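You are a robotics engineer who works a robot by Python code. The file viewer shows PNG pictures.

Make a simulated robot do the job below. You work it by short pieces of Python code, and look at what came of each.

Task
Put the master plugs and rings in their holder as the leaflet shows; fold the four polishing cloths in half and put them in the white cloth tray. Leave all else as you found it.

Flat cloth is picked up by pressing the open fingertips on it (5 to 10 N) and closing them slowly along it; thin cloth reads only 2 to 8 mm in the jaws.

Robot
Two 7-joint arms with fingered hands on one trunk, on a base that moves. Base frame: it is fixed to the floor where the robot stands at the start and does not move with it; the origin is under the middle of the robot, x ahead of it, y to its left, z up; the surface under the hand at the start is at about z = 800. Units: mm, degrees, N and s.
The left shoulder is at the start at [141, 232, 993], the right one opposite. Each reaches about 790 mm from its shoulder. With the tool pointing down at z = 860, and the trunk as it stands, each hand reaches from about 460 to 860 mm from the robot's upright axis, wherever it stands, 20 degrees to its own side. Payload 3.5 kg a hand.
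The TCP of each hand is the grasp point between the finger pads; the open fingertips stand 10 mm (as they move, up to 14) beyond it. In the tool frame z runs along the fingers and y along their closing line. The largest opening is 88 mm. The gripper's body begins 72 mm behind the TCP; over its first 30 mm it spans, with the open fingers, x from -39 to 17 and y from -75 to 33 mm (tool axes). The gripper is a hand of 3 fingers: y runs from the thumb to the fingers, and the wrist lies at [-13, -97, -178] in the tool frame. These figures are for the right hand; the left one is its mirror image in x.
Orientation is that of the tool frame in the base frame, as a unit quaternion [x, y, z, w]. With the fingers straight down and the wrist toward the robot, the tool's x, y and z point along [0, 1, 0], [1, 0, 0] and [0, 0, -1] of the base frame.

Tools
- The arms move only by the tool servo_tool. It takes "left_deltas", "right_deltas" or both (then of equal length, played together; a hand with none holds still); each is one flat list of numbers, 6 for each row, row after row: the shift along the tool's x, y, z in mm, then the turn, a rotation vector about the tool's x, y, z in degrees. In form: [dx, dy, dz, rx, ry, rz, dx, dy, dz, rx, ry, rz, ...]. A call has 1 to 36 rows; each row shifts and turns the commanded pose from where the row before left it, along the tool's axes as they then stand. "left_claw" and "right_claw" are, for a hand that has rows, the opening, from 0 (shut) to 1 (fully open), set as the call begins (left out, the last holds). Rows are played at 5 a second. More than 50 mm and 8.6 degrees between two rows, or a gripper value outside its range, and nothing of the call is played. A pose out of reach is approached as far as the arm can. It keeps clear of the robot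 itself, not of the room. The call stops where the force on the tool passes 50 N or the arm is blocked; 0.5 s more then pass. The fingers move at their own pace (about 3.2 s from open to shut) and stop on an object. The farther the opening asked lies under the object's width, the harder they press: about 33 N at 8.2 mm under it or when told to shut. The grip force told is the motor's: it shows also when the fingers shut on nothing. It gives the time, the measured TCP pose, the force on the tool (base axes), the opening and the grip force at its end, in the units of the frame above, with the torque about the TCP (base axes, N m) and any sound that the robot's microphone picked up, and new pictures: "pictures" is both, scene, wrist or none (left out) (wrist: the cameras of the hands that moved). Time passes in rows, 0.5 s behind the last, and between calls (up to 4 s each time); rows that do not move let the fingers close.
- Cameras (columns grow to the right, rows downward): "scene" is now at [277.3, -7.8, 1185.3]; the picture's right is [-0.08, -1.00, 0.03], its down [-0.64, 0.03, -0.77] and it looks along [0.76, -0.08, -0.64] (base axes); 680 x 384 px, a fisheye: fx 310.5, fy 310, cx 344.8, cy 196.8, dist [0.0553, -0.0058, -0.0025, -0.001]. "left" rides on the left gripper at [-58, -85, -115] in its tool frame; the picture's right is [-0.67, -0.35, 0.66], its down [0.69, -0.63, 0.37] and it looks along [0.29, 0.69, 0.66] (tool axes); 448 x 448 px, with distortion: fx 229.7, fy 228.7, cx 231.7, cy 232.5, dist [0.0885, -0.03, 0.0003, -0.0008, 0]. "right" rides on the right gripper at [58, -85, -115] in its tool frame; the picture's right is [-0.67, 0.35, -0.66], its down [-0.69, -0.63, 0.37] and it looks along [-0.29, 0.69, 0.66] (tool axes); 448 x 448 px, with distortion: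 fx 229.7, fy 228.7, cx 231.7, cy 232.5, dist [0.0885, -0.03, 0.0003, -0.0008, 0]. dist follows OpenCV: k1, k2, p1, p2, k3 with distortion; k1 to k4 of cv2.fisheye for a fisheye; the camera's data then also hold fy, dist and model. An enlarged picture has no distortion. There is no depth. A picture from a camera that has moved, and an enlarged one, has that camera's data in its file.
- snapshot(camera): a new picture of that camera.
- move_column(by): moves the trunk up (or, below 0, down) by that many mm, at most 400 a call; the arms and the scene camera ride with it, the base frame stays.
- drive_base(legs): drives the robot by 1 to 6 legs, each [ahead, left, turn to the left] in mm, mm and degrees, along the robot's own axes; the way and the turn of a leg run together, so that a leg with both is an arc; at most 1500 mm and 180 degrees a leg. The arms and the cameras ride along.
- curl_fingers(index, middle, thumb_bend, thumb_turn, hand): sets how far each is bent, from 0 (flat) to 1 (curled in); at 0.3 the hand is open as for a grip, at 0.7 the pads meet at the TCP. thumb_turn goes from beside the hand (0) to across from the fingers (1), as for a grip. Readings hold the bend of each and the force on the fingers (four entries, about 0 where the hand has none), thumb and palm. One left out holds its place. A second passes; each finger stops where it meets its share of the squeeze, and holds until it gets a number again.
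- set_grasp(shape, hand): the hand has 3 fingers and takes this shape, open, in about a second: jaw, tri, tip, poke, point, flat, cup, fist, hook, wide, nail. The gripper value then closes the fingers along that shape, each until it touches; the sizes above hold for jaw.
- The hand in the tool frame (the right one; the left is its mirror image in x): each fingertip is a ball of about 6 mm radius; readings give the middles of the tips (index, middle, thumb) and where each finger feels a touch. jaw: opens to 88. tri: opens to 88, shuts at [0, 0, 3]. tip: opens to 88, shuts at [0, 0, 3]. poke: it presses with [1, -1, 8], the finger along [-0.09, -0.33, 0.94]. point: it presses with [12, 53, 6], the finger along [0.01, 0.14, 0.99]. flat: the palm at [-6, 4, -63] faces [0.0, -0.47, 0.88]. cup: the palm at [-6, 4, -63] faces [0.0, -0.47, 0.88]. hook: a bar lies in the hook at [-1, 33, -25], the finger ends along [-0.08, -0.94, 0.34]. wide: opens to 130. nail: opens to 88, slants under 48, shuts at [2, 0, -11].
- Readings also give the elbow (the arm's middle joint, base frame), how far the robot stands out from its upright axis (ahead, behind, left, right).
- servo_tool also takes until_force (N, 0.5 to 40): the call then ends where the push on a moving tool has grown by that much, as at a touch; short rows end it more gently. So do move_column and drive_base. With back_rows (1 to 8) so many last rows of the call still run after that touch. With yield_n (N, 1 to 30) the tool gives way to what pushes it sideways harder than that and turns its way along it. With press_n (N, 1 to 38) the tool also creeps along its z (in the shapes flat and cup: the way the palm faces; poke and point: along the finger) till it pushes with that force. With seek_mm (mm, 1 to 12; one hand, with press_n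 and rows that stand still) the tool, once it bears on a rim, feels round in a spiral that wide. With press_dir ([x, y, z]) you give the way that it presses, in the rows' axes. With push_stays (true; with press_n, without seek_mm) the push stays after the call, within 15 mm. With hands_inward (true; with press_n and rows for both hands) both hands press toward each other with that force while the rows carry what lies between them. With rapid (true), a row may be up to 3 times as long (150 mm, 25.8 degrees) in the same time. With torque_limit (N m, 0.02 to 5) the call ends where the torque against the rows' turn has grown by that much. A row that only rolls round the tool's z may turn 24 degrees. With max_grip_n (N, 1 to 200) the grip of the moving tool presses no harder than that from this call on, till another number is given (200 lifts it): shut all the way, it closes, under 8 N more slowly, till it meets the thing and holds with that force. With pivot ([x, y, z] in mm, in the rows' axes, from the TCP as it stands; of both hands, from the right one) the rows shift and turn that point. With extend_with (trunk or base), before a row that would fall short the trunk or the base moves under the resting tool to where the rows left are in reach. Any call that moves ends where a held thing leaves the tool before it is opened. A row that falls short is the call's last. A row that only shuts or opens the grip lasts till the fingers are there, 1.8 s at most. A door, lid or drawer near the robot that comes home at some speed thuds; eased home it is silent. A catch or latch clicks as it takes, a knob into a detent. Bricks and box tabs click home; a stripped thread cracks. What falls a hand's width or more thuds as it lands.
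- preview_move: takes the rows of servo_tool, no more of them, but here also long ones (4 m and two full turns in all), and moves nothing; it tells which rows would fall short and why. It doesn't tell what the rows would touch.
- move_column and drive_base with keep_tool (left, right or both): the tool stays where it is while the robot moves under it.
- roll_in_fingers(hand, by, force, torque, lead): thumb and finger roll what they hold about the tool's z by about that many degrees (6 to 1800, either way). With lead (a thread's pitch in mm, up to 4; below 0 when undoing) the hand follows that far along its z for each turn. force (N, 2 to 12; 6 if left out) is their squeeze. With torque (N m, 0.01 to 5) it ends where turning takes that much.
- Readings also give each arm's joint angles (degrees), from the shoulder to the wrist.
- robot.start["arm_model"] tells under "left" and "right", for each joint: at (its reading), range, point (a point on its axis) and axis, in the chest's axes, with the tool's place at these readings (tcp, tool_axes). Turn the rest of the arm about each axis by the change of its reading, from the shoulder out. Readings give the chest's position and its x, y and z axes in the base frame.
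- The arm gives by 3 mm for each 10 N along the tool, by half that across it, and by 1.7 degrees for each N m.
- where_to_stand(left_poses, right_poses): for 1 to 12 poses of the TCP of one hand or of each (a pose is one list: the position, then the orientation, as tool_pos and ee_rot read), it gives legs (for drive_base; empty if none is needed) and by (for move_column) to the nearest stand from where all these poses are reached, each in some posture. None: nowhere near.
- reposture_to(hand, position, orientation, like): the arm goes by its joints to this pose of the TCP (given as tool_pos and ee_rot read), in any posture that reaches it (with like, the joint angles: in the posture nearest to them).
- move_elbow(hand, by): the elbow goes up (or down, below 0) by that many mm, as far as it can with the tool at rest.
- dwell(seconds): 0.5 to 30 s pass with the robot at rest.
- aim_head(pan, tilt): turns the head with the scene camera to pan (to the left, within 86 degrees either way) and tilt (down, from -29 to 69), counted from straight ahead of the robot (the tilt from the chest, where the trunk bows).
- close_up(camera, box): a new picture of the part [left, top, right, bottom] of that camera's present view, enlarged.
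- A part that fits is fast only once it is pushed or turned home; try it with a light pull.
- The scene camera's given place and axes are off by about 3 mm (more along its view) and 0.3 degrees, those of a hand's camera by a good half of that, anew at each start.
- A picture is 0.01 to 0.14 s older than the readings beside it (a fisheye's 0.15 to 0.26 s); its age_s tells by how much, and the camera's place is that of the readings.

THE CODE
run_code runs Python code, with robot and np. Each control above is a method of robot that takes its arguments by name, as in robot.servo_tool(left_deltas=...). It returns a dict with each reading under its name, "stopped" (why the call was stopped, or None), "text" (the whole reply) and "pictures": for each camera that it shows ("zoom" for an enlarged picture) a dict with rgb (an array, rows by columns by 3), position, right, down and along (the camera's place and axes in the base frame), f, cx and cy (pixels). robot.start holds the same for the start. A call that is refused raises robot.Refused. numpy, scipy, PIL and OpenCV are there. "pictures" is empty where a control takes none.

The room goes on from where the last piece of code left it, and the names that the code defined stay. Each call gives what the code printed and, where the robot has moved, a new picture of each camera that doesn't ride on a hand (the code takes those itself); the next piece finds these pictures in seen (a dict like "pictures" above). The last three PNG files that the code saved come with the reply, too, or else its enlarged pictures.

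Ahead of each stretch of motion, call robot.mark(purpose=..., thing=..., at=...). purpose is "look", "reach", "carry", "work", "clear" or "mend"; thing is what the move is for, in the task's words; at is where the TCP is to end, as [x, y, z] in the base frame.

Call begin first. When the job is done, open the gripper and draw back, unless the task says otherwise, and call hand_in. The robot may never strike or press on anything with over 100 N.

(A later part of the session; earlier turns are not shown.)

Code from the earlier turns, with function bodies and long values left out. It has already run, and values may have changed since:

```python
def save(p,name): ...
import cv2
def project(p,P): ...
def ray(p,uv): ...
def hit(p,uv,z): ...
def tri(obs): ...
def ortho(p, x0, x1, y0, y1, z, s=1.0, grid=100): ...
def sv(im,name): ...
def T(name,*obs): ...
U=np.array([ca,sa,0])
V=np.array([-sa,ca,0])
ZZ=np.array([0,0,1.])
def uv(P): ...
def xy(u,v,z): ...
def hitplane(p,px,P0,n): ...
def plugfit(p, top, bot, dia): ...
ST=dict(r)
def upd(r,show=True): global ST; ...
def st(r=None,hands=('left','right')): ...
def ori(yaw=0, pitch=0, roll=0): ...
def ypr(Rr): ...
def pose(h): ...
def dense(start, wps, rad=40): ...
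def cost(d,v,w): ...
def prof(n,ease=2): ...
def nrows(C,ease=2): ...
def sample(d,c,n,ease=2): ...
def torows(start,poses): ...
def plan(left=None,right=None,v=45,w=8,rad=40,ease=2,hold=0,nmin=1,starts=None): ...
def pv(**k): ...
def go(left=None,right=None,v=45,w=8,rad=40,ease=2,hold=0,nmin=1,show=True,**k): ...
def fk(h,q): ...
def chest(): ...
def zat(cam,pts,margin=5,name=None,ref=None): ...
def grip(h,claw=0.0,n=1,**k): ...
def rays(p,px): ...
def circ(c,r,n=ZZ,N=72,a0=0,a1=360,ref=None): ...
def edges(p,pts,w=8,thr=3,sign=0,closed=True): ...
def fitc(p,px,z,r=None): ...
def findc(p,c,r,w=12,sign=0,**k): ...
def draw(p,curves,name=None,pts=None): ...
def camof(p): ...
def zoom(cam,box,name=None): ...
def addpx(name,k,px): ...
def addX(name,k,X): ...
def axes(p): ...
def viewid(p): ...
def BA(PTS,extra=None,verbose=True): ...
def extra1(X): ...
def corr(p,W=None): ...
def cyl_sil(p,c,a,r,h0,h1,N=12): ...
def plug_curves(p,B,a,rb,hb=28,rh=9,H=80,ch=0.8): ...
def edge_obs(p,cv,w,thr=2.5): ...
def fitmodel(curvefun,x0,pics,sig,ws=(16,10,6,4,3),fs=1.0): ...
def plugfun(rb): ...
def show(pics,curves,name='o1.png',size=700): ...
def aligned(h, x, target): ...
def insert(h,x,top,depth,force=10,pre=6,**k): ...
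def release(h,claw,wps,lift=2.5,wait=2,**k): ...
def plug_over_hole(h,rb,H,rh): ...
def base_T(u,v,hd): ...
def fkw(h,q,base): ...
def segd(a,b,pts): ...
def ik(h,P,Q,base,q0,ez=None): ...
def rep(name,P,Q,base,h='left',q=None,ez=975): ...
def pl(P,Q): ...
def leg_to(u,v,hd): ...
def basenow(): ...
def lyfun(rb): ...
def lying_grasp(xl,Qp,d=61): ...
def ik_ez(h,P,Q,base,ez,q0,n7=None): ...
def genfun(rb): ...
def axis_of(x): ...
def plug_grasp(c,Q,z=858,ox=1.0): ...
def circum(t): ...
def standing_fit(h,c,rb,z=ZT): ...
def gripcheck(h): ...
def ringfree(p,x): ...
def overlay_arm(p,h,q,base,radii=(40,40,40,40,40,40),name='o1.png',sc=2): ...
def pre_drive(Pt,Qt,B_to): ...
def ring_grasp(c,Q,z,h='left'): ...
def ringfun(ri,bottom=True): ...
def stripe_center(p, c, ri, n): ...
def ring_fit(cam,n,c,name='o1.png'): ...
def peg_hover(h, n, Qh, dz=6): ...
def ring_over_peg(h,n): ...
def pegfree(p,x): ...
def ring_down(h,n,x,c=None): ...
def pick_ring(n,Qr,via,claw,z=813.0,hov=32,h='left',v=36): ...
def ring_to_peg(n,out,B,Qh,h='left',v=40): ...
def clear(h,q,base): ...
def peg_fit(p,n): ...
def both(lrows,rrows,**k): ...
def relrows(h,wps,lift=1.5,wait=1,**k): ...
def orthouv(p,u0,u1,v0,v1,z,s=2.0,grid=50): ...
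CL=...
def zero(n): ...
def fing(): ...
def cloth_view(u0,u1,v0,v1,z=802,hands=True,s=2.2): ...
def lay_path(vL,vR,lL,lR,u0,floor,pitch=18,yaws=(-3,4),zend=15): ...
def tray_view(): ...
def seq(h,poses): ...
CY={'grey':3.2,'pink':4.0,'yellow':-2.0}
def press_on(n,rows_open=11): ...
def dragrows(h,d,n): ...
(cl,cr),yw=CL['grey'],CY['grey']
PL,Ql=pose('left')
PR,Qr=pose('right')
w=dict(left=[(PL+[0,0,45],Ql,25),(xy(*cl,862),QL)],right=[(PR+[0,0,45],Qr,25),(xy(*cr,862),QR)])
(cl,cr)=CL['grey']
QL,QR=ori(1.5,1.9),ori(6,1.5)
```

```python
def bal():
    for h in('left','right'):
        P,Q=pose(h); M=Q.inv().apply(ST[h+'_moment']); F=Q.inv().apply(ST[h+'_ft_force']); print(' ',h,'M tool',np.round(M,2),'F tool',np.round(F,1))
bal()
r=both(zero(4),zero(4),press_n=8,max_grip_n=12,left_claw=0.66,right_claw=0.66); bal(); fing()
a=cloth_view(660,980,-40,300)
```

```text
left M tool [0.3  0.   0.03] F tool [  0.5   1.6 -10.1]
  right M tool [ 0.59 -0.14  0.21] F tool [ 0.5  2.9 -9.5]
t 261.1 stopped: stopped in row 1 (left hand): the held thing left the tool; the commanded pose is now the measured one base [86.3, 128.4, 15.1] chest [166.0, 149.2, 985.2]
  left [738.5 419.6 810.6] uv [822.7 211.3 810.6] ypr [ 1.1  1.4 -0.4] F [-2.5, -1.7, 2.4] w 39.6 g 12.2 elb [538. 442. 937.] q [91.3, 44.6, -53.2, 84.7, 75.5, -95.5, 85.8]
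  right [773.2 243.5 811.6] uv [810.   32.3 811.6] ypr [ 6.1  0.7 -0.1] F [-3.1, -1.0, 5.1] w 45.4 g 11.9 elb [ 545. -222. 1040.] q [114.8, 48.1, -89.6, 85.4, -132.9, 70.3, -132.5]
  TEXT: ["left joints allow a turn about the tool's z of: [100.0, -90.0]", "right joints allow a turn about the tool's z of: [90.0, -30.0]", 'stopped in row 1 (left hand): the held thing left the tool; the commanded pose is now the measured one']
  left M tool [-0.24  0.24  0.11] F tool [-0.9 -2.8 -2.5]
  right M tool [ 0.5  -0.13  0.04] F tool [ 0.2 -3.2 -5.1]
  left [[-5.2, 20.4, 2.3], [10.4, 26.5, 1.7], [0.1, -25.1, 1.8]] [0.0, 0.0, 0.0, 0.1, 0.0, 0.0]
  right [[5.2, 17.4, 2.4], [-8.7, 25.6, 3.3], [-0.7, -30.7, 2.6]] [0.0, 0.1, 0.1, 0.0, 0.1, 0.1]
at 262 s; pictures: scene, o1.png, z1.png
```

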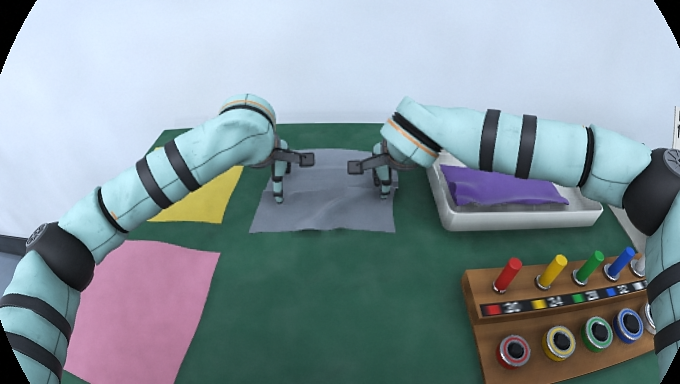

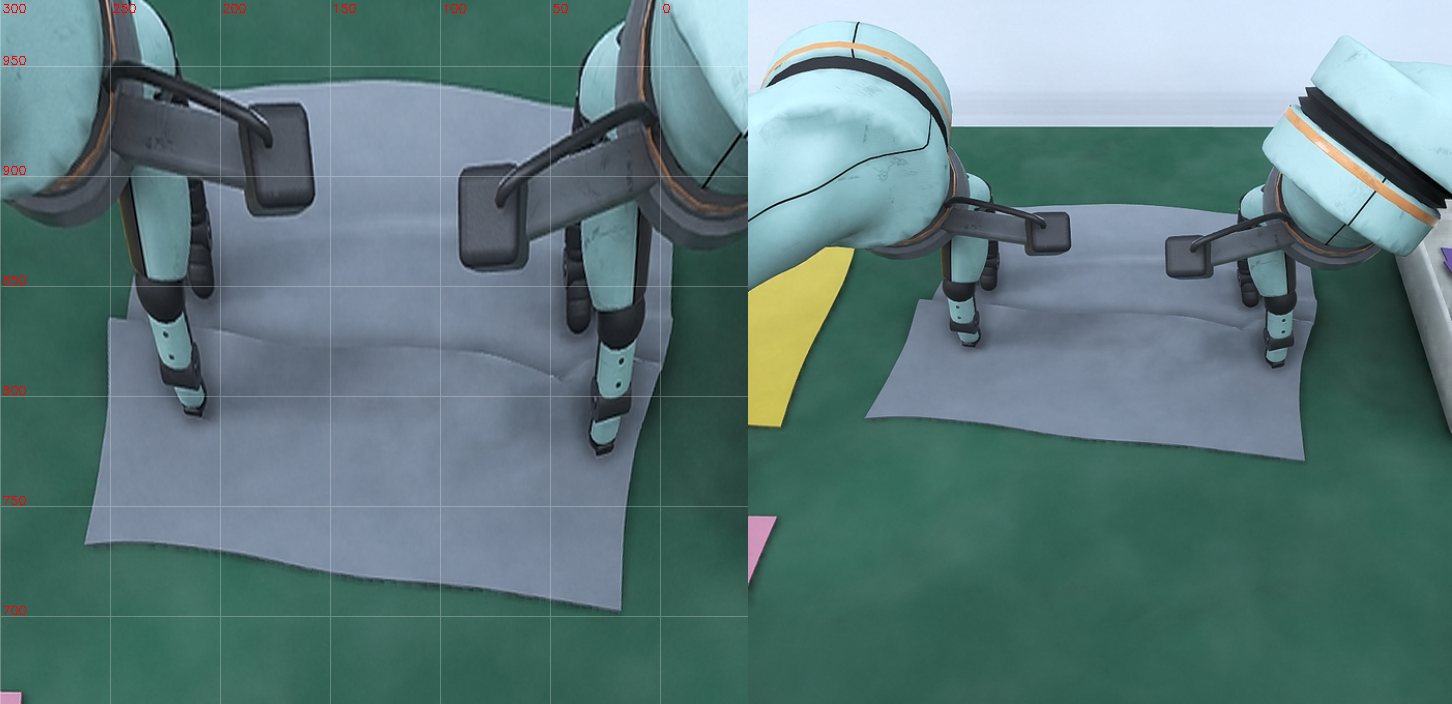

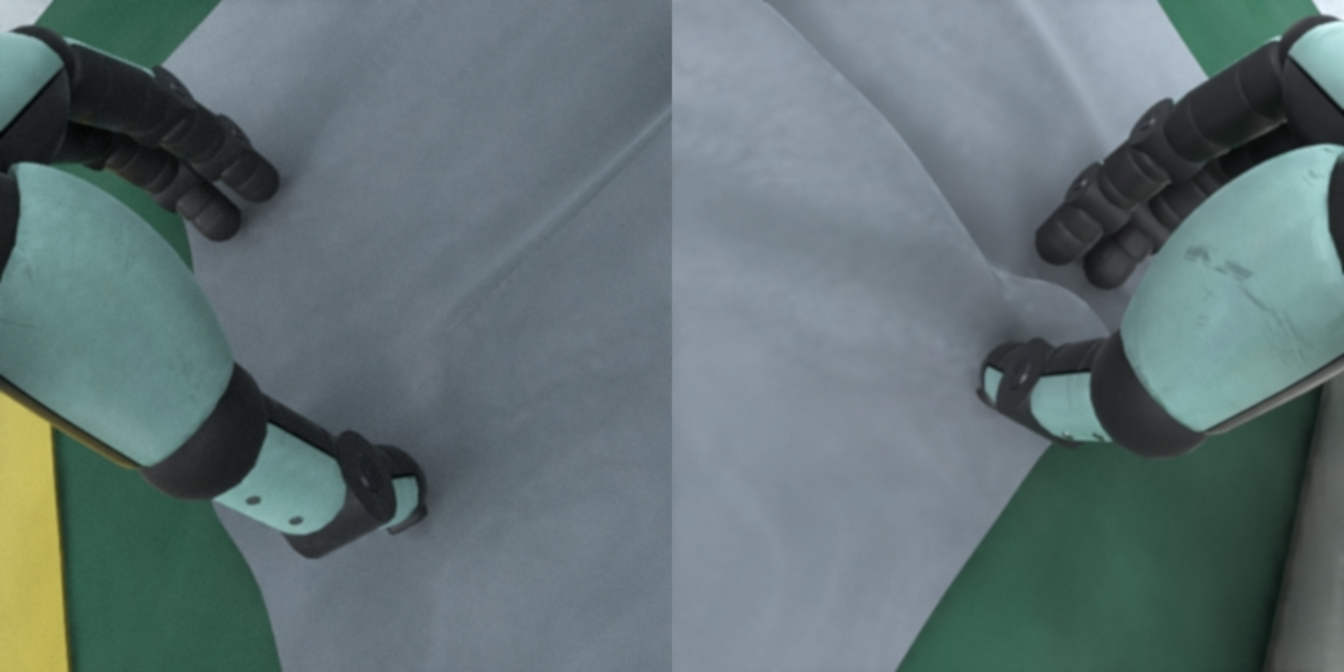

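```python
r=robot.snapshot(camera='left'); print(r['text'])
a=cloth_view(660,980,-40,300)
```

```text
taken
at 262 s; pictures: o1.png, z1.png
```

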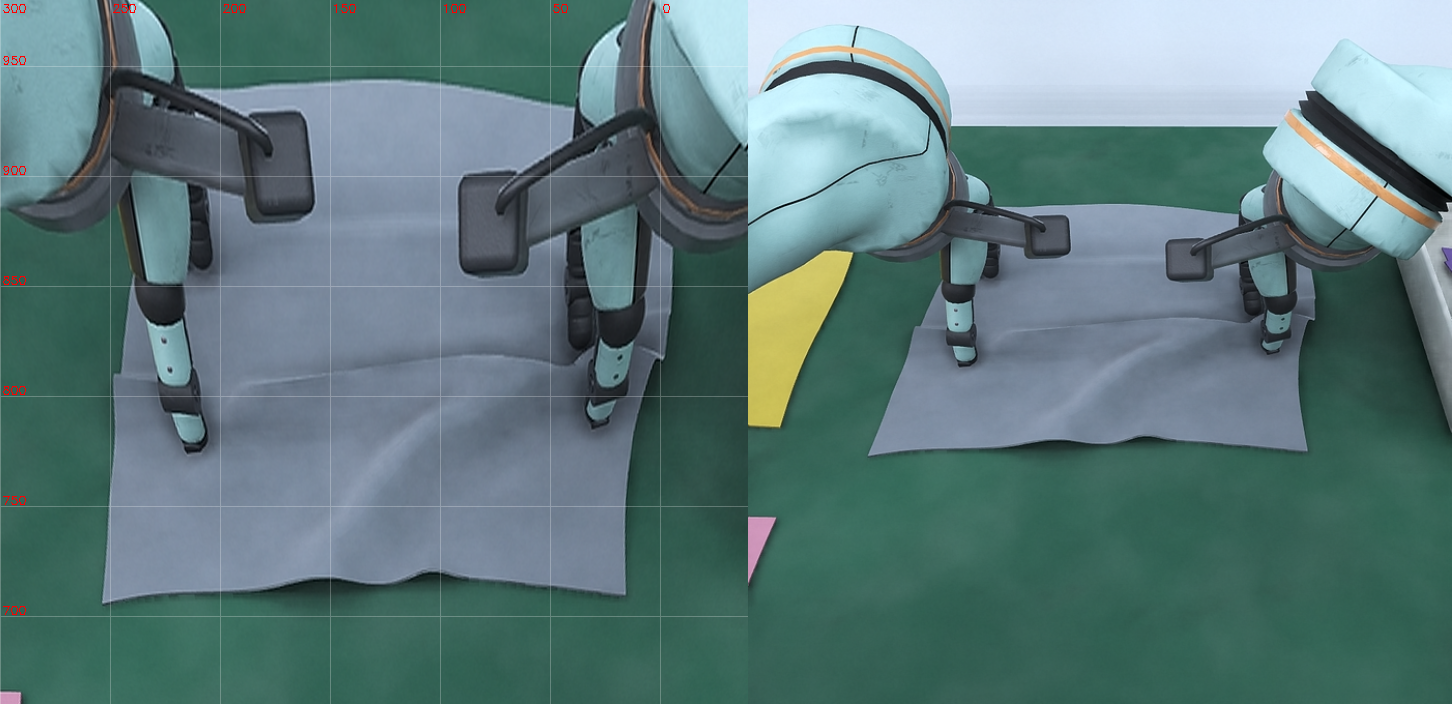

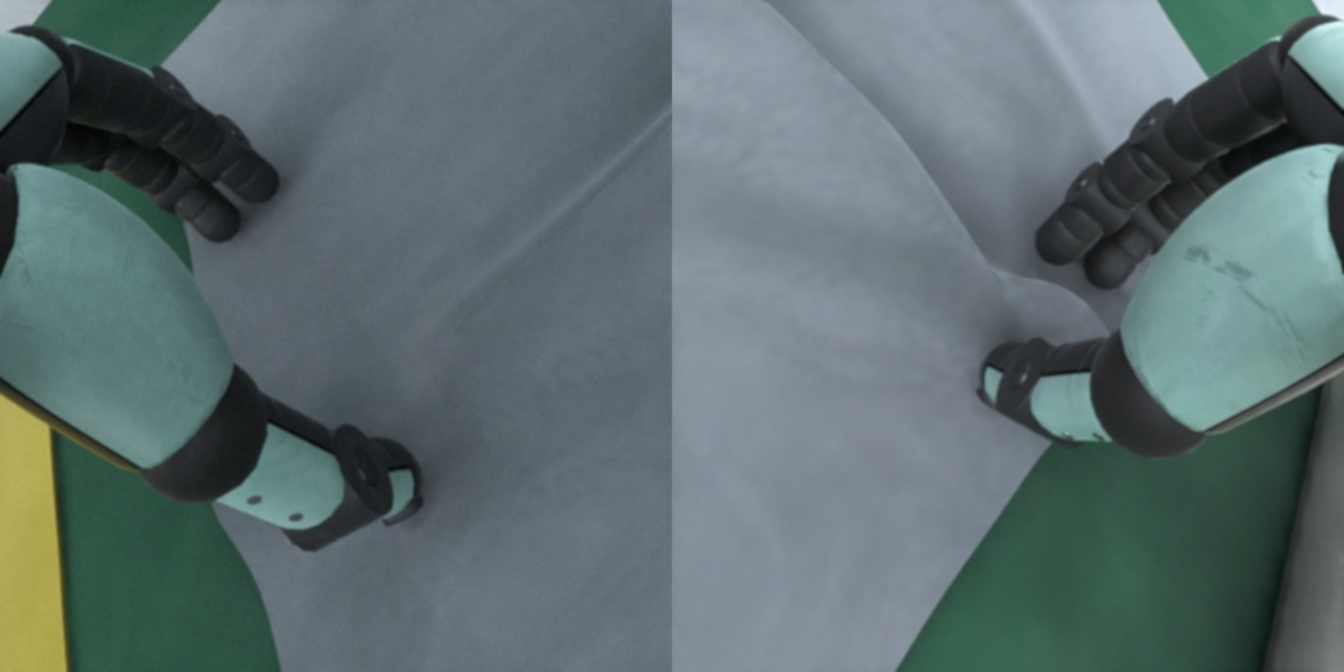

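```python
r=upd(robot.dwell(seconds=0.5)); bal(); fing()
for h in('left','right'):
    P,Q=pose(h); print(h,[np.round(uv(P+Q.apply(t)),1) for t in ST[h+'_fingertips']],ST[h+'_bend'])
print(r['text'])
```

```text
t 262.7 stopped: None base [86.2, 128.4, 15.1] chest [166.7, 149.4, 985.3]
  left [738.2 420.  810.8] uv [822.5 211.8 810.8] ypr [ 1.1  1.6 -0.4] F [-2.0, -1.7, 3.4] w 59.5 g 0.0 elb [537. 443. 938.] q [91.1, 44.8, -53.2, 85.2, 75.3, -95.6, 86.1]
  right [773.9 243.7 811.3] uv [810.7  32.3 811.3] ypr [ 6.2  1.2 -0.1] F [-0.1, 0.6, 3.0] w 21.2 g 1.3 elb [ 544. -222. 1040.] q [114.7, 48.2, -89.7, 85.8, -133.6, 70.0, -131.8]
  left M tool [-0.21  0.28 -0.01] F tool [-1.1 -2.3 -3.5]
  right M tool [ 0.28 -0.19 -0.07] F tool [ 0.6  0.2 -3. ]
  left [[-4.9, 34.6, 3.2], [10.4, 34.8, 2.9], [0.5, -36.7, 2.9]] [0.0, 0.1, 0.1, 0.0, 0.1, 0.0]
  right [[5.3, 9.6, 2.8], [-9.1, 13.8, 3.5], [-0.8, -22.2, 2.0]] [0.1, 0.0, 0.1, 0.1, 0.0, 0.1]
left [array([857.3, 207.5, 808.6]), array([857.2, 222.8, 808.8]), array([785.9, 211.6, 806.9])] [0.44, 0.44, 0.42, 0.99]
right [array([819.8,  38.6, 808.7]), array([825.5,  24.7, 808.1]), array([788.8,  29.1, 808.8])] [0.67, 0.63, 0.56, 1.0]
time: 262.7
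left_tool_pos: [738.2, 420.0, 810.8]
left_ee_rot: [0.6, 0.8, 0.009, 0.011]
left_ft_force: [-2.0, -1.7, 3.4]
left_mean force: [-1.65, -1.73, 2.89]
left_moment: [0.33, -0.12, 0.02]
left_width: 59.5
left_gripper_force: 0.0
left_shape: jaw
left_bend: [0.44, 0.44, 0.42, 0.99]
left_finger forces: [0.0, 0.1, 0.1, 0.0, 0.1, 0.0]
left_fingertips: [[-4.9, 34.6, 3.2], [10.4, 34.8, 2.9], [0.5, -36.7, 2.9]]
left_joint angles: [91.1, 44.8, -53.2, 85.2, 75.3, -95.6, 86.1]
left_elbow: [402.0, 568.0, 938.0]
right_tool_pos: [773.9, 243.7, 811.3]
right_ee_rot: [0.564, 0.826, 0.008, 0.007]
right_ft_force: [-0.1, 0.6, 3.0]
right_mean force: [-0.12, 0.56, 3.0]
right_moment: [-0.28, 0.19, 0.07]
right_width: 21.2
right_gripper_force: 1.3
right_shape: jaw
right_bend: [0.67, 0.63, 0.56, 1.0]
right_finger forces: [0.1, 0.0, 0.1, 0.1, 0.0, 0.1]
right_fingertips: [[5.3, 9.6, 2.8], [-9.1, 13.8, 3.5], [-0.8, -22.2, 2.0]]
right_joint angles: [114.7, 48.2, -89.7, 85.8, -133.6, 70.0, -131.8]
right_elbow: [583.0, -72.0, 1040.0]
trunk travel left (down, up): [-81.0, 374.0]
robot x, y, heading: [86.2, 128.4, 15.1]
stands out: [760.0, 260.0, 420.0, 400.0]
chest position: [166.7, 149.4, 985.3]
chest axes: [[0.8991, 0.2458, -0.3622], [-0.2637, 0.9646, -0.0001], [0.3493, 0.0956, 0.9321]]
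head pan, tilt: [0.0, 22.0]
at 263 s; pictures: scene
```

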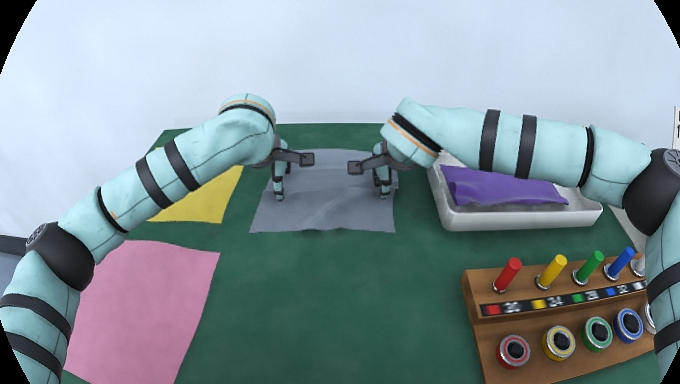

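```python
robot.mark(purpose='mend',thing='grey polishing cloth',at=list(xy(822,32,810)))
PL,Ql=pose('left'); PR,Qr=pose('right')
QL,QR=ori(1.5,0.3),ori(6,0.2)
Lp=[(PL+[0,0,0.5*min(i,2)],Ql) for i in(1,2,3)]+[(xy(822.5,212,811.8),ori(1.3,1.0)),(xy(822.5,212,811.5),QL)]+[(xy(822.5,212,811.2),QL)]*3
Rp=[(PR+[0,0,4],Qr),(xy(813,32.5,818),Qr),(xy(817,33,819),ori(6,0.8)),(xy(820,33,819),ori(6,0.4)),(xy(822,33,818),QR),(xy(822,33,816),QR),(xy(822,33,813.5),QR),(xy(822,33,812.2),QR)]
r=both(seq('left',Lp),seq('right',Rp),left_claw=0.68,right_claw=0.6)
r=both(zero(4),zero(4),press_n=9); bal()
def tips():
    for h in('left','right'):
        P,Q=pose(h); print(' ',h,[np.round(uv(P+Q.apply(t)),1).tolist() for t in ST[h+'_fingertips']],ST[h+'_bend'])
tips()
```

```text
t 265.3 stopped: None base [86.2, 128.4, 15.1] chest [167.6, 149.7, 985.3]
  left [738.3 419.6 810.4] uv [822.5 211.3 810.4] ypr [1.6 0.4 0.2] F [-0.5, 0.7, 2.8] w 59.7 g 0.0 elb [539. 438. 940.] q [91.9, 44.2, -53.5, 84.2, 76.7, -97.2, 86.6]
  right [785.6 247.8 811.1] uv [823.1  33.2 811.1] ypr [6.1 0.1 0.1] F [0.8, 0.3, 1.9] w 51.7 g 0.0 elb [ 547. -213. 1038.] q [114.7, 46.4, -89.4, 81.1, -130.7, 69.5, -135.3]
  TEXT: ["left joints allow a turn about the tool's z of: [100.0, -80.0]", "right joints allow a turn about the tool's z of: [80.0, -20.0]"]
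t 266.7 stopped: None base [86.2, 128.4, 15.1] chest [165.6, 149.1, 985.5]
  left [738.3 419.5 809.9] uv [822.5 211.3 809.9] ypr [1.6 0.3 0.1] F [0.0, 0.4, 8.0] w 59.4 g 0.2 elb [539. 437. 939.] q [91.8, 43.9, -53.4, 83.5, 76.6, -96.7, 86.0]
  right [784.2 247.5 810.9] uv [821.7  33.2 810.9] ypr [ 6.1 -0.1 -0.1] F [-0.6, 0.4, 10.3] w 50.8 g 5.9 elb [ 547. -213. 1037.] q [114.5, 46.2, -89.3, 80.7, -130.4, 69.3, -135.7]
  TEXT: ["left joints allow a turn about the tool's z of: [100.0, -80.0]", "right joints allow a turn about the tool's z of: [80.0, -20.0]"]
  left M tool [-0.34  0.08  0.08] F tool [ 0.4  0.2 -8. ]
  right M tool [ 0.49 -0.11 -0.04] F tool [  0.6  -0.4 -10.3]
  left [[858.3, 206.7, 807.0], [858.2, 221.7, 807.4], [786.9, 209.8, 806.5]] [0.43, 0.43, 0.43, 0.99]
  right [[850.5, 42.0, 807.8], [854.2, 27.7, 808.5], [789.9, 29.7, 808.5]] [0.49, 0.46, 0.46, 1.0]
at 267 s; pictures: scene
```

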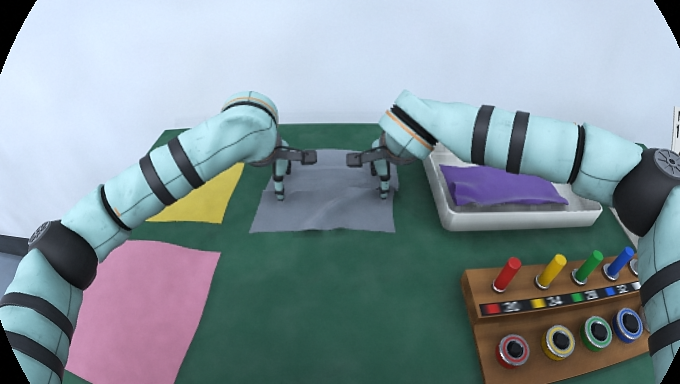

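```python
a=cloth_view(660,980,-40,300)
```

```text
at 267 s; pictures: o1.png, z1.png
```

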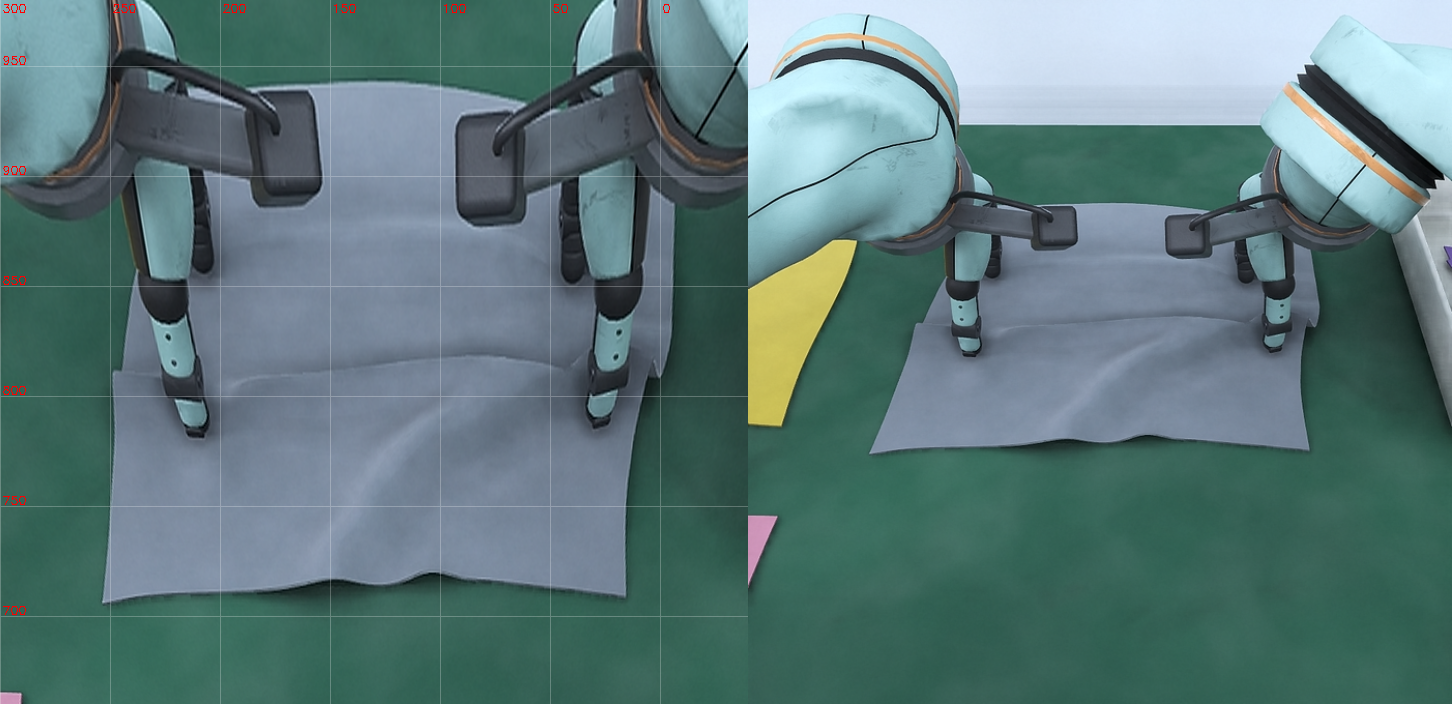

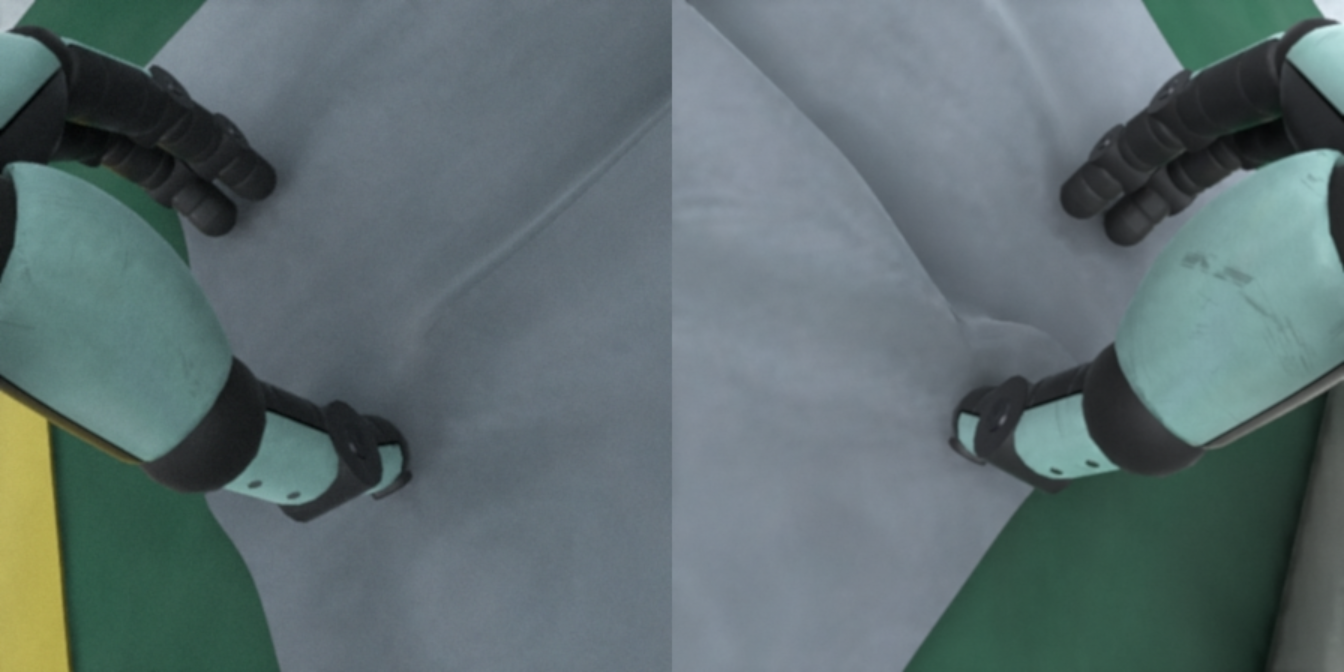

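```python
robot.mark(purpose='work',thing='grey polishing cloth',at=list(xy(822,211,810)))
r=both(zero(11),zero(11),press_n=8,max_grip_n=12,left_claw=0,right_claw=0); tips()
if not r['stopped']:
    r=both(zero(4),zero(4),press_n=3,max_grip_n=14); tips()
a=cloth_view(660,980,-40,300)
```

```text
t 270.7 stopped: None base [86.2, 128.4, 15.1] chest [166.6, 149.1, 985.4]
  left [739.9 419.  810. ] uv [823.9 210.3 810. ] ypr [1.5 0.8 0.1] F [4.7, 0.1, 9.3] w 13.3 g 11.4 elb [538. 437. 939.] q [91.7, 44.0, -53.4, 83.8, 75.9, -96.5, 86.2]
  right [785.7 247.3 810. ] uv [823.1  32.6 810. ] ypr [6.1 0.4 0.3] F [3.9, 1.9, 8.6] w 8.3 g 11.9 elb [ 547. -214. 1037.] q [114.3, 46.4, -89.4, 81.1, -131.1, 69.0, -134.8]
  TEXT: ["left joints allow a turn about the tool's z of: [100.0, -80.0]", "right joints allow a turn about the tool's z of: [80.0, -20.0]"]
  left [[828.3, 205.4, 808.7], [839.3, 220.1, 806.6], [816.5, 209.6, 809.1]] [0.71, 0.61, 0.64, 1.0]
  right [[830.6, 39.9, 808.1], [831.7, 23.9, 808.6], [817.2, 33.0, 808.9]] [0.7, 0.69, 0.67, 1.0]
t 271.9 stopped: None base [86.2, 128.4, 15.1] chest [167.6, 149.6, 985.1]
  left [739.  419.2 811.2] uv [823.1 210.8 811.2] ypr [1.6 0.5 0.1] F [1.8, 0.6, 2.7] w 7.3 g 13.9 elb [539. 438. 940.] q [91.9, 44.1, -53.3, 84.0, 76.6, -97.1, 86.5]
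  right [785.5 247.2 810.7] uv [822.8  32.6 810.7] ypr [6.1 0.2 0.1] F [2.1, 2.0, 3.8] w 6.2 g 14.0 elb [ 547. -214. 1038.] q [114.6, 46.6, -89.4, 81.3, -130.9, 69.3, -135.0]
  TEXT: ["left joints allow a turn about the tool's z of: [100.0, -80.0]", "right joints allow a turn about the tool's z of: [80.0, -20.0]"]
  left [[826.5, 203.8, 807.7], [833.0, 219.7, 809.7], [815.7, 210.0, 810.3]] [0.71, 0.67, 0.65, 1.0]
  right [[829.9, 39.3, 808.4], [830.6, 23.3, 807.3], [817.0, 33.0, 809.6]] [0.7, 0.69, 0.68, 1.0]
at 272 s; pictures: scene, o1.png, z1.png
```

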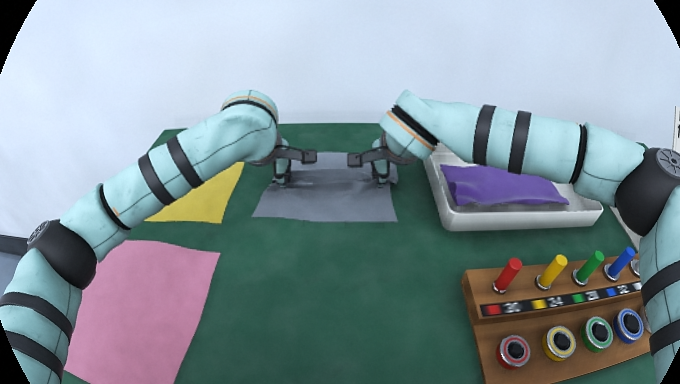

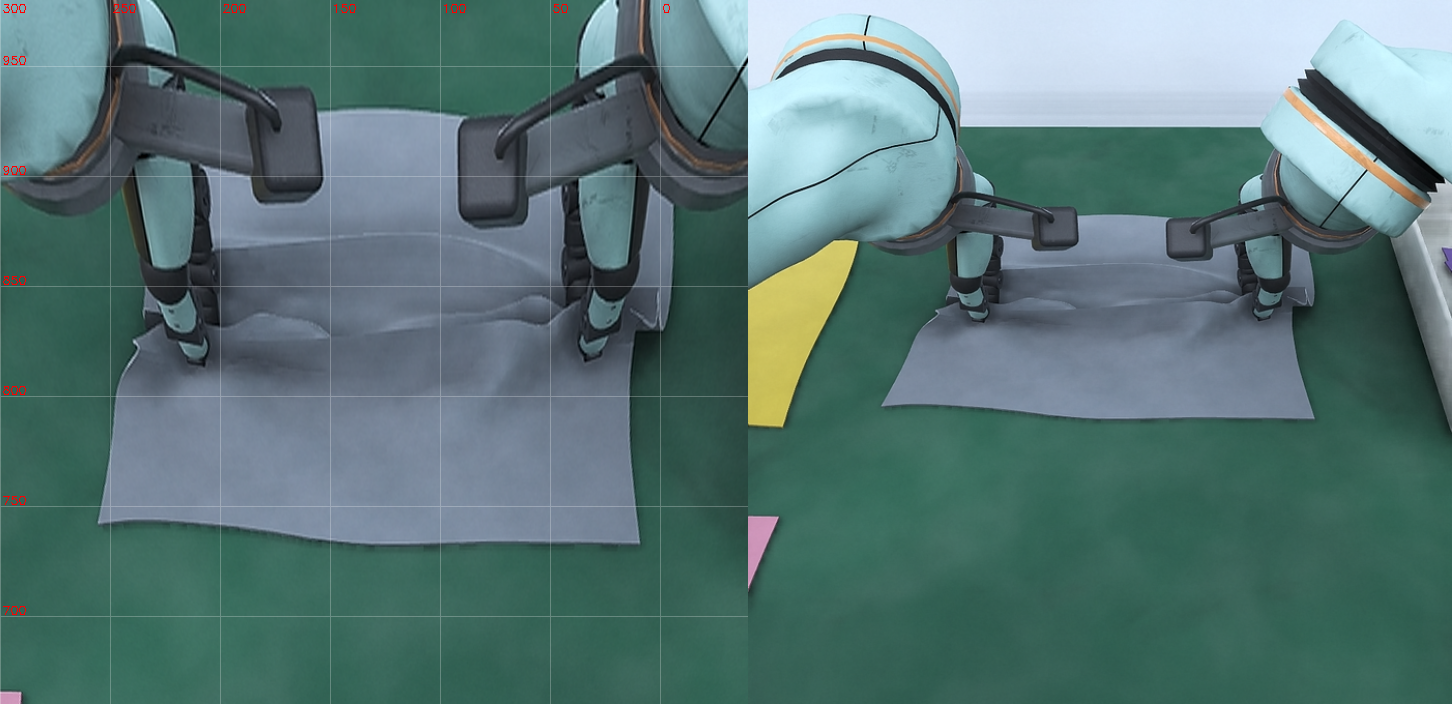

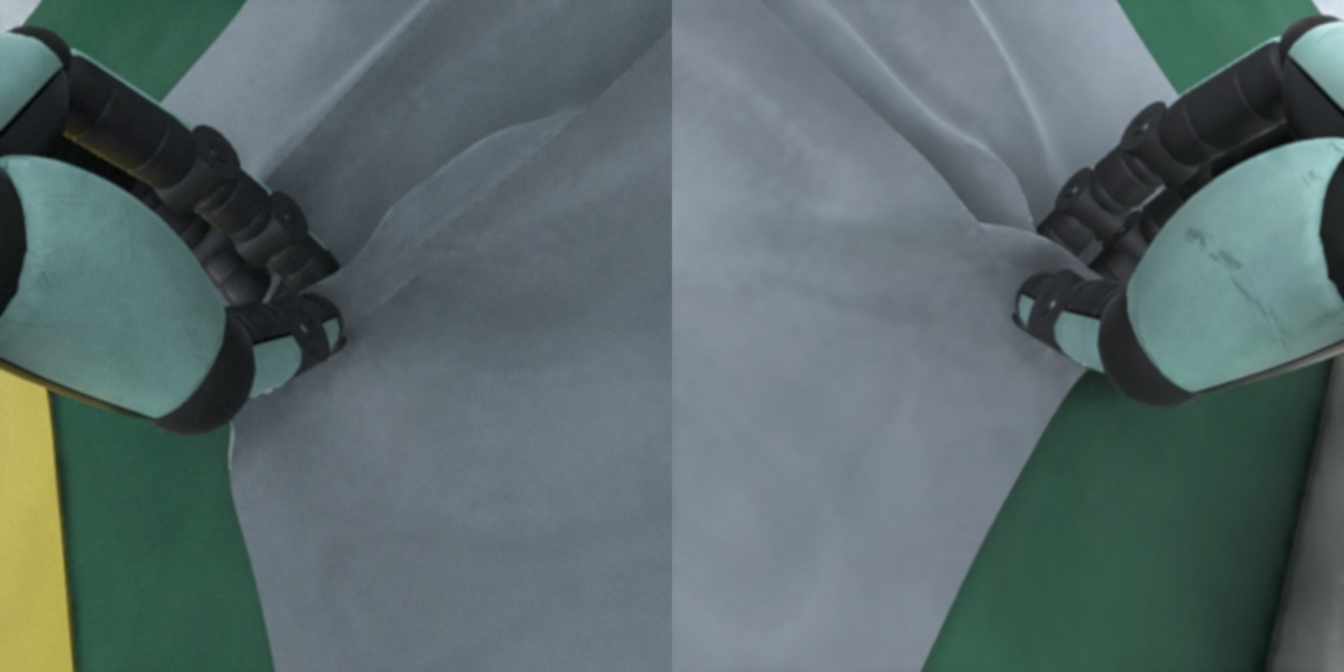

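```python
def wrist_ortho(u0,u1,v0,v1,z=802,s=2.0):
    o=[]
    for h in('left','right'):
        p=robot.snapshot(camera=h)['pictures'][h]; p['cam']=h
        o.append(orthouv(corr(p),u0,u1,v0,v1,z,s)[0])
    sv(np.hstack(o),'w1.png')
wrist_ortho(700,980,-40,300)
```

```text
at 272 s; pictures: w1.png
```

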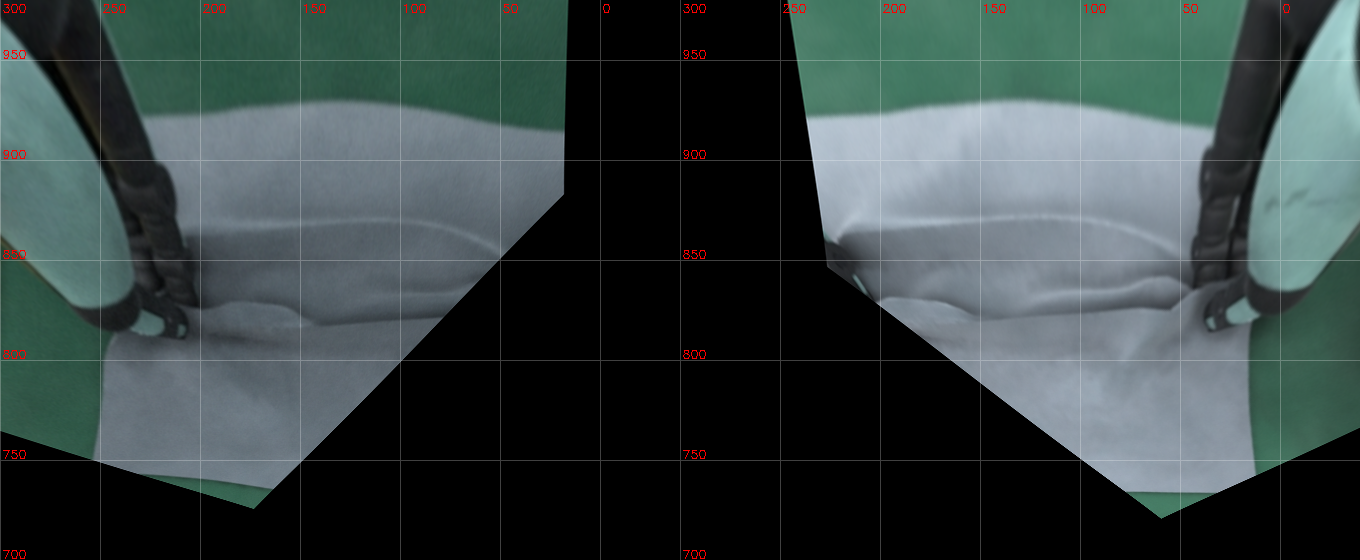

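```python
robot.mark(purpose='carry',thing='grey polishing cloth',at=list(xy(822,211,870)))
PL,Ql=pose('left'); PR,Qr=pose('right')
r=go(left=[(xy(823,212,868),ori(0,1))],right=[(xy(823,31,868),ori(5,1))],v=12)
a=cloth_view(660,980,-40,300)
```

```text
t 273.8 stopped: None base [86.2, 128.4, 15.1] chest [168.0, 149.8, 985.1]
  left [738.9 421.4 866.8] uv [823.5 212.9 866.8] ypr [0.2 0.8 0.1] F [-0.8, -0.7, 0.8] w 1.0 g 14.0 elb [543. 438. 968.] q [96.9, 45.6, -51.0, 83.6, 83.3, -102.0, 85.0]
  right [785.6 246.2 866.8] uv [822.7  31.6 866.8] ypr [ 4.8  1.  -0. ] F [0.2, 1.7, -1.5] w 5.6 g 14.4 elb [ 541. -214. 1069.] q [120.5, 48.2, -88.9, 81.4, -127.7, 74.2, -138.2]
  TEXT: ["left joints allow a turn about the tool's z of: [90.0, -90.0]", "right joints allow a turn about the tool's z of: [80.0, -20.0]"]
at 274 s; pictures: scene, o1.png, z1.png
```

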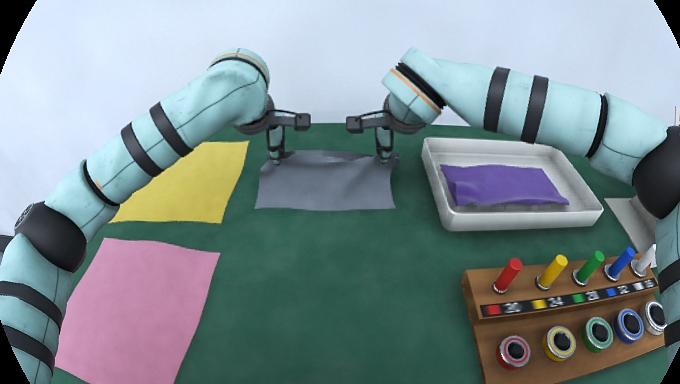

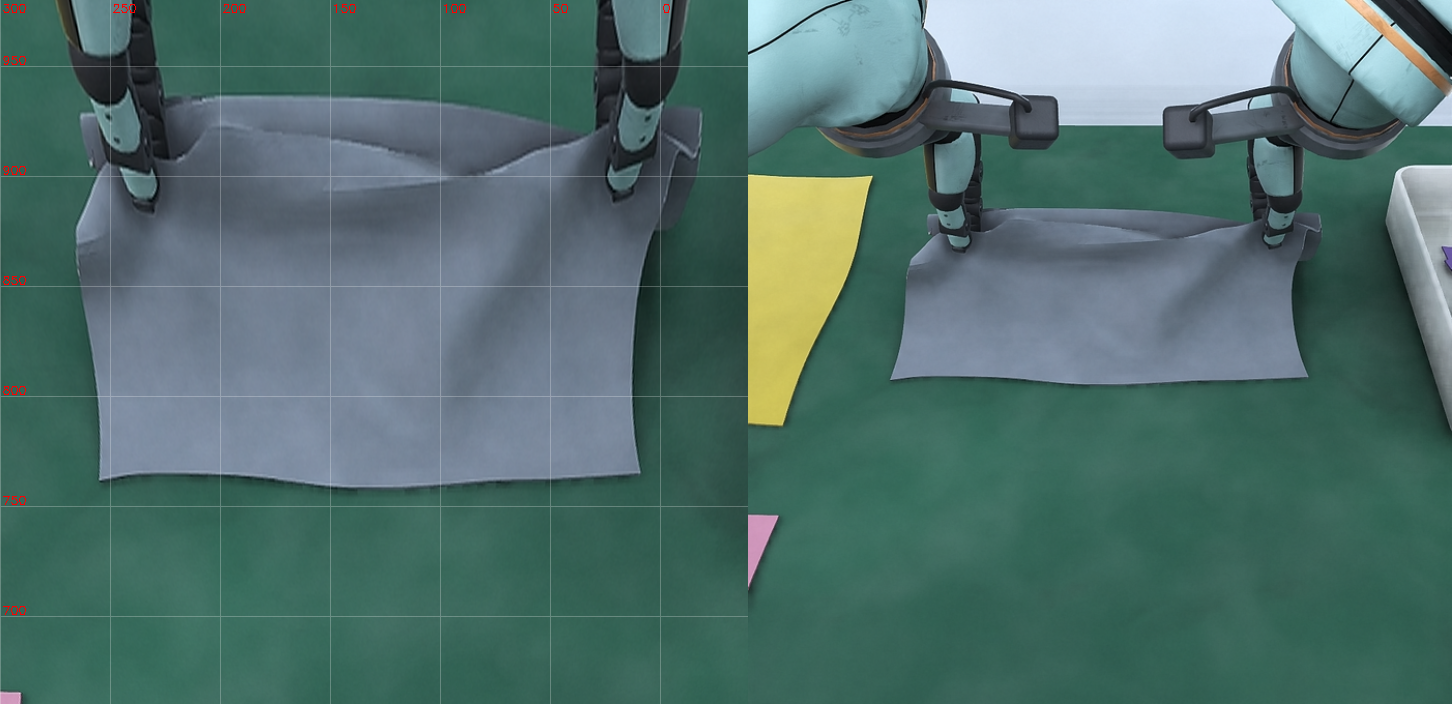

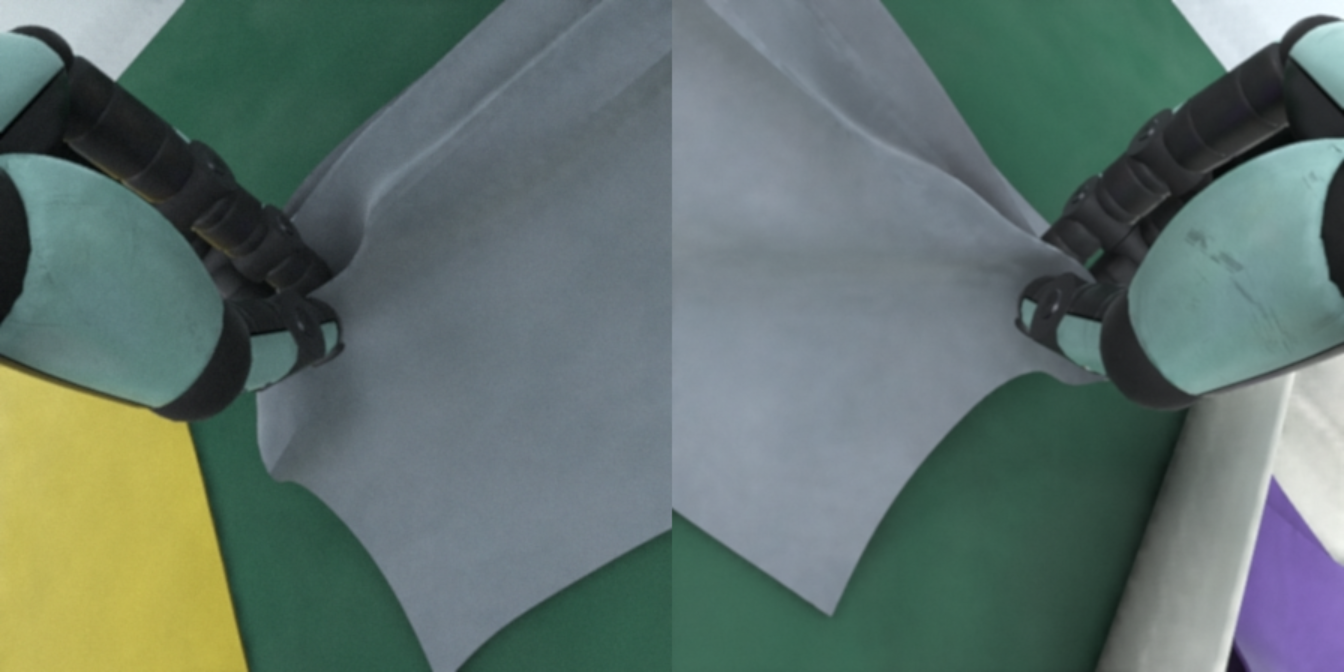

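```python
robot.mark(purpose='carry',thing='grey polishing cloth',at=list(xy(850,205,980)))
w=dict(left=[(xy(825,212,930),ori(-1,2),30),(xy(850,205,980),ori(-2,4))],right=[(xy(825,30,930),ori(4.5,2),30),(xy(850,22,980),ori(4,4))])
print(robot.preview_move(**plan(**w,v=22))['text'].split('\n')[0])
r=go(**w,v=22)
```

```text
every row is in reach
t 276.0 stopped: None base [86.2, 128.4, 15.1] chest [168.1, 149.7, 985.1]
  left [766.6 420.4 980.1] uv [850.  204.7 980.1] ypr [-2.   4.  -0.2] F [-0.7, -0.7, -0.4] w 1.0 g 13.4 elb [ 551.  402. 1028.] q [109.8, 42.0, -47.4, 69.2, 88.5, -105.8, 75.8]
  right [814.4 243.9 979.1] uv [849.9  21.8 979.1] ypr [ 4.   4.  -0.1] F [0.2, 1.9, -0.1] w 5.6 g 14.0 elb [ 529. -195. 1114.] q [130.1, 46.7, -87.4, 67.9, -120.2, 79.6, -152.9]
  TEXT: ["left joints allow a turn about the tool's z of: [70.0, -60.0]", "right joints allow a turn about the tool's z of: [60.0, -10.0]"]
at 276 s; pictures: scene
```

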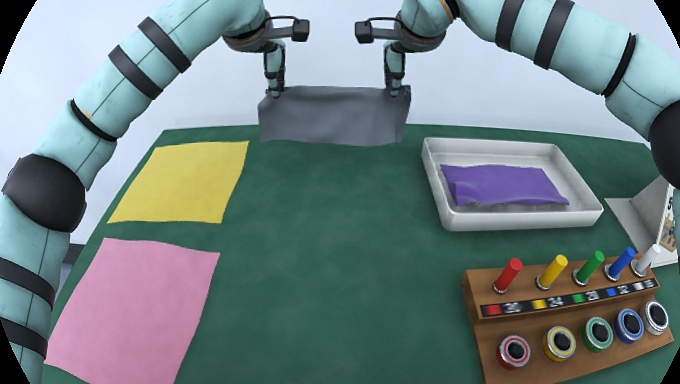

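```python
def hang_view():
    PL,PR=pose('left')[0],pose('right')[0]; a_,b_=uv(PL),uv(PR); u_=(a_[0]+b_[0])/2; z_=PL[2]
    v1,v0=a_[1]+70,b_[1]-70; z1,z0=z_+30,z_-170
    p=corr(zat('scene',[xy(u_,v0,z0),xy(u_,v1,z0),xy(u_,v0,z1),xy(u_,v1,z1)],3))
    def front(p,s=2.4):
        zs=z1-np.arange(int((z1-z0)*s))/s; vs=v1-np.arange(int((v1-v0)*s))/s
        Zg,Vg=np.meshgrid(zs,vs,indexing='ij'); W=u_*U+Vg[...,None]*V+Zg[...,None]*ZZ
        q=project(p,W).astype(np.float32); im=cv2.remap(p['rgb'],q[...,0],q[...,1],cv2.INTER_CUBIC)
        for d in range(0,170,20):
            r_=int((z1-(z_-d))*s); cv2.line(im,(0,r_),(25,r_),(255,255,255),1); cv2.line(im,(im.shape[1]-25,r_),(im.shape[1],r_),(255,255,255),1); cv2.putText(im,str(d),(2,r_-2),0,0.4,(255,0,0),1)
        for v_ in range(int(np.ceil(v0/50))*50,int(v1),50): cv2.putText(im,str(v_),(int((v1-v_)*s),12),0,0.4,(255,0,0),1)
        return im
    sv(front(p),'o1.png')
    a=robot.snapshot(camera='left')['pictures']['left']; b=robot.snapshot(camera='right')['pictures']['right']
    sv(cv2.resize(np.hstack([a['rgb'],b['rgb']]),None,fx=1.5,fy=1.5),'z1.png')
hang_view()
```

```text
at 276 s; pictures: o1.png, z1.png
```

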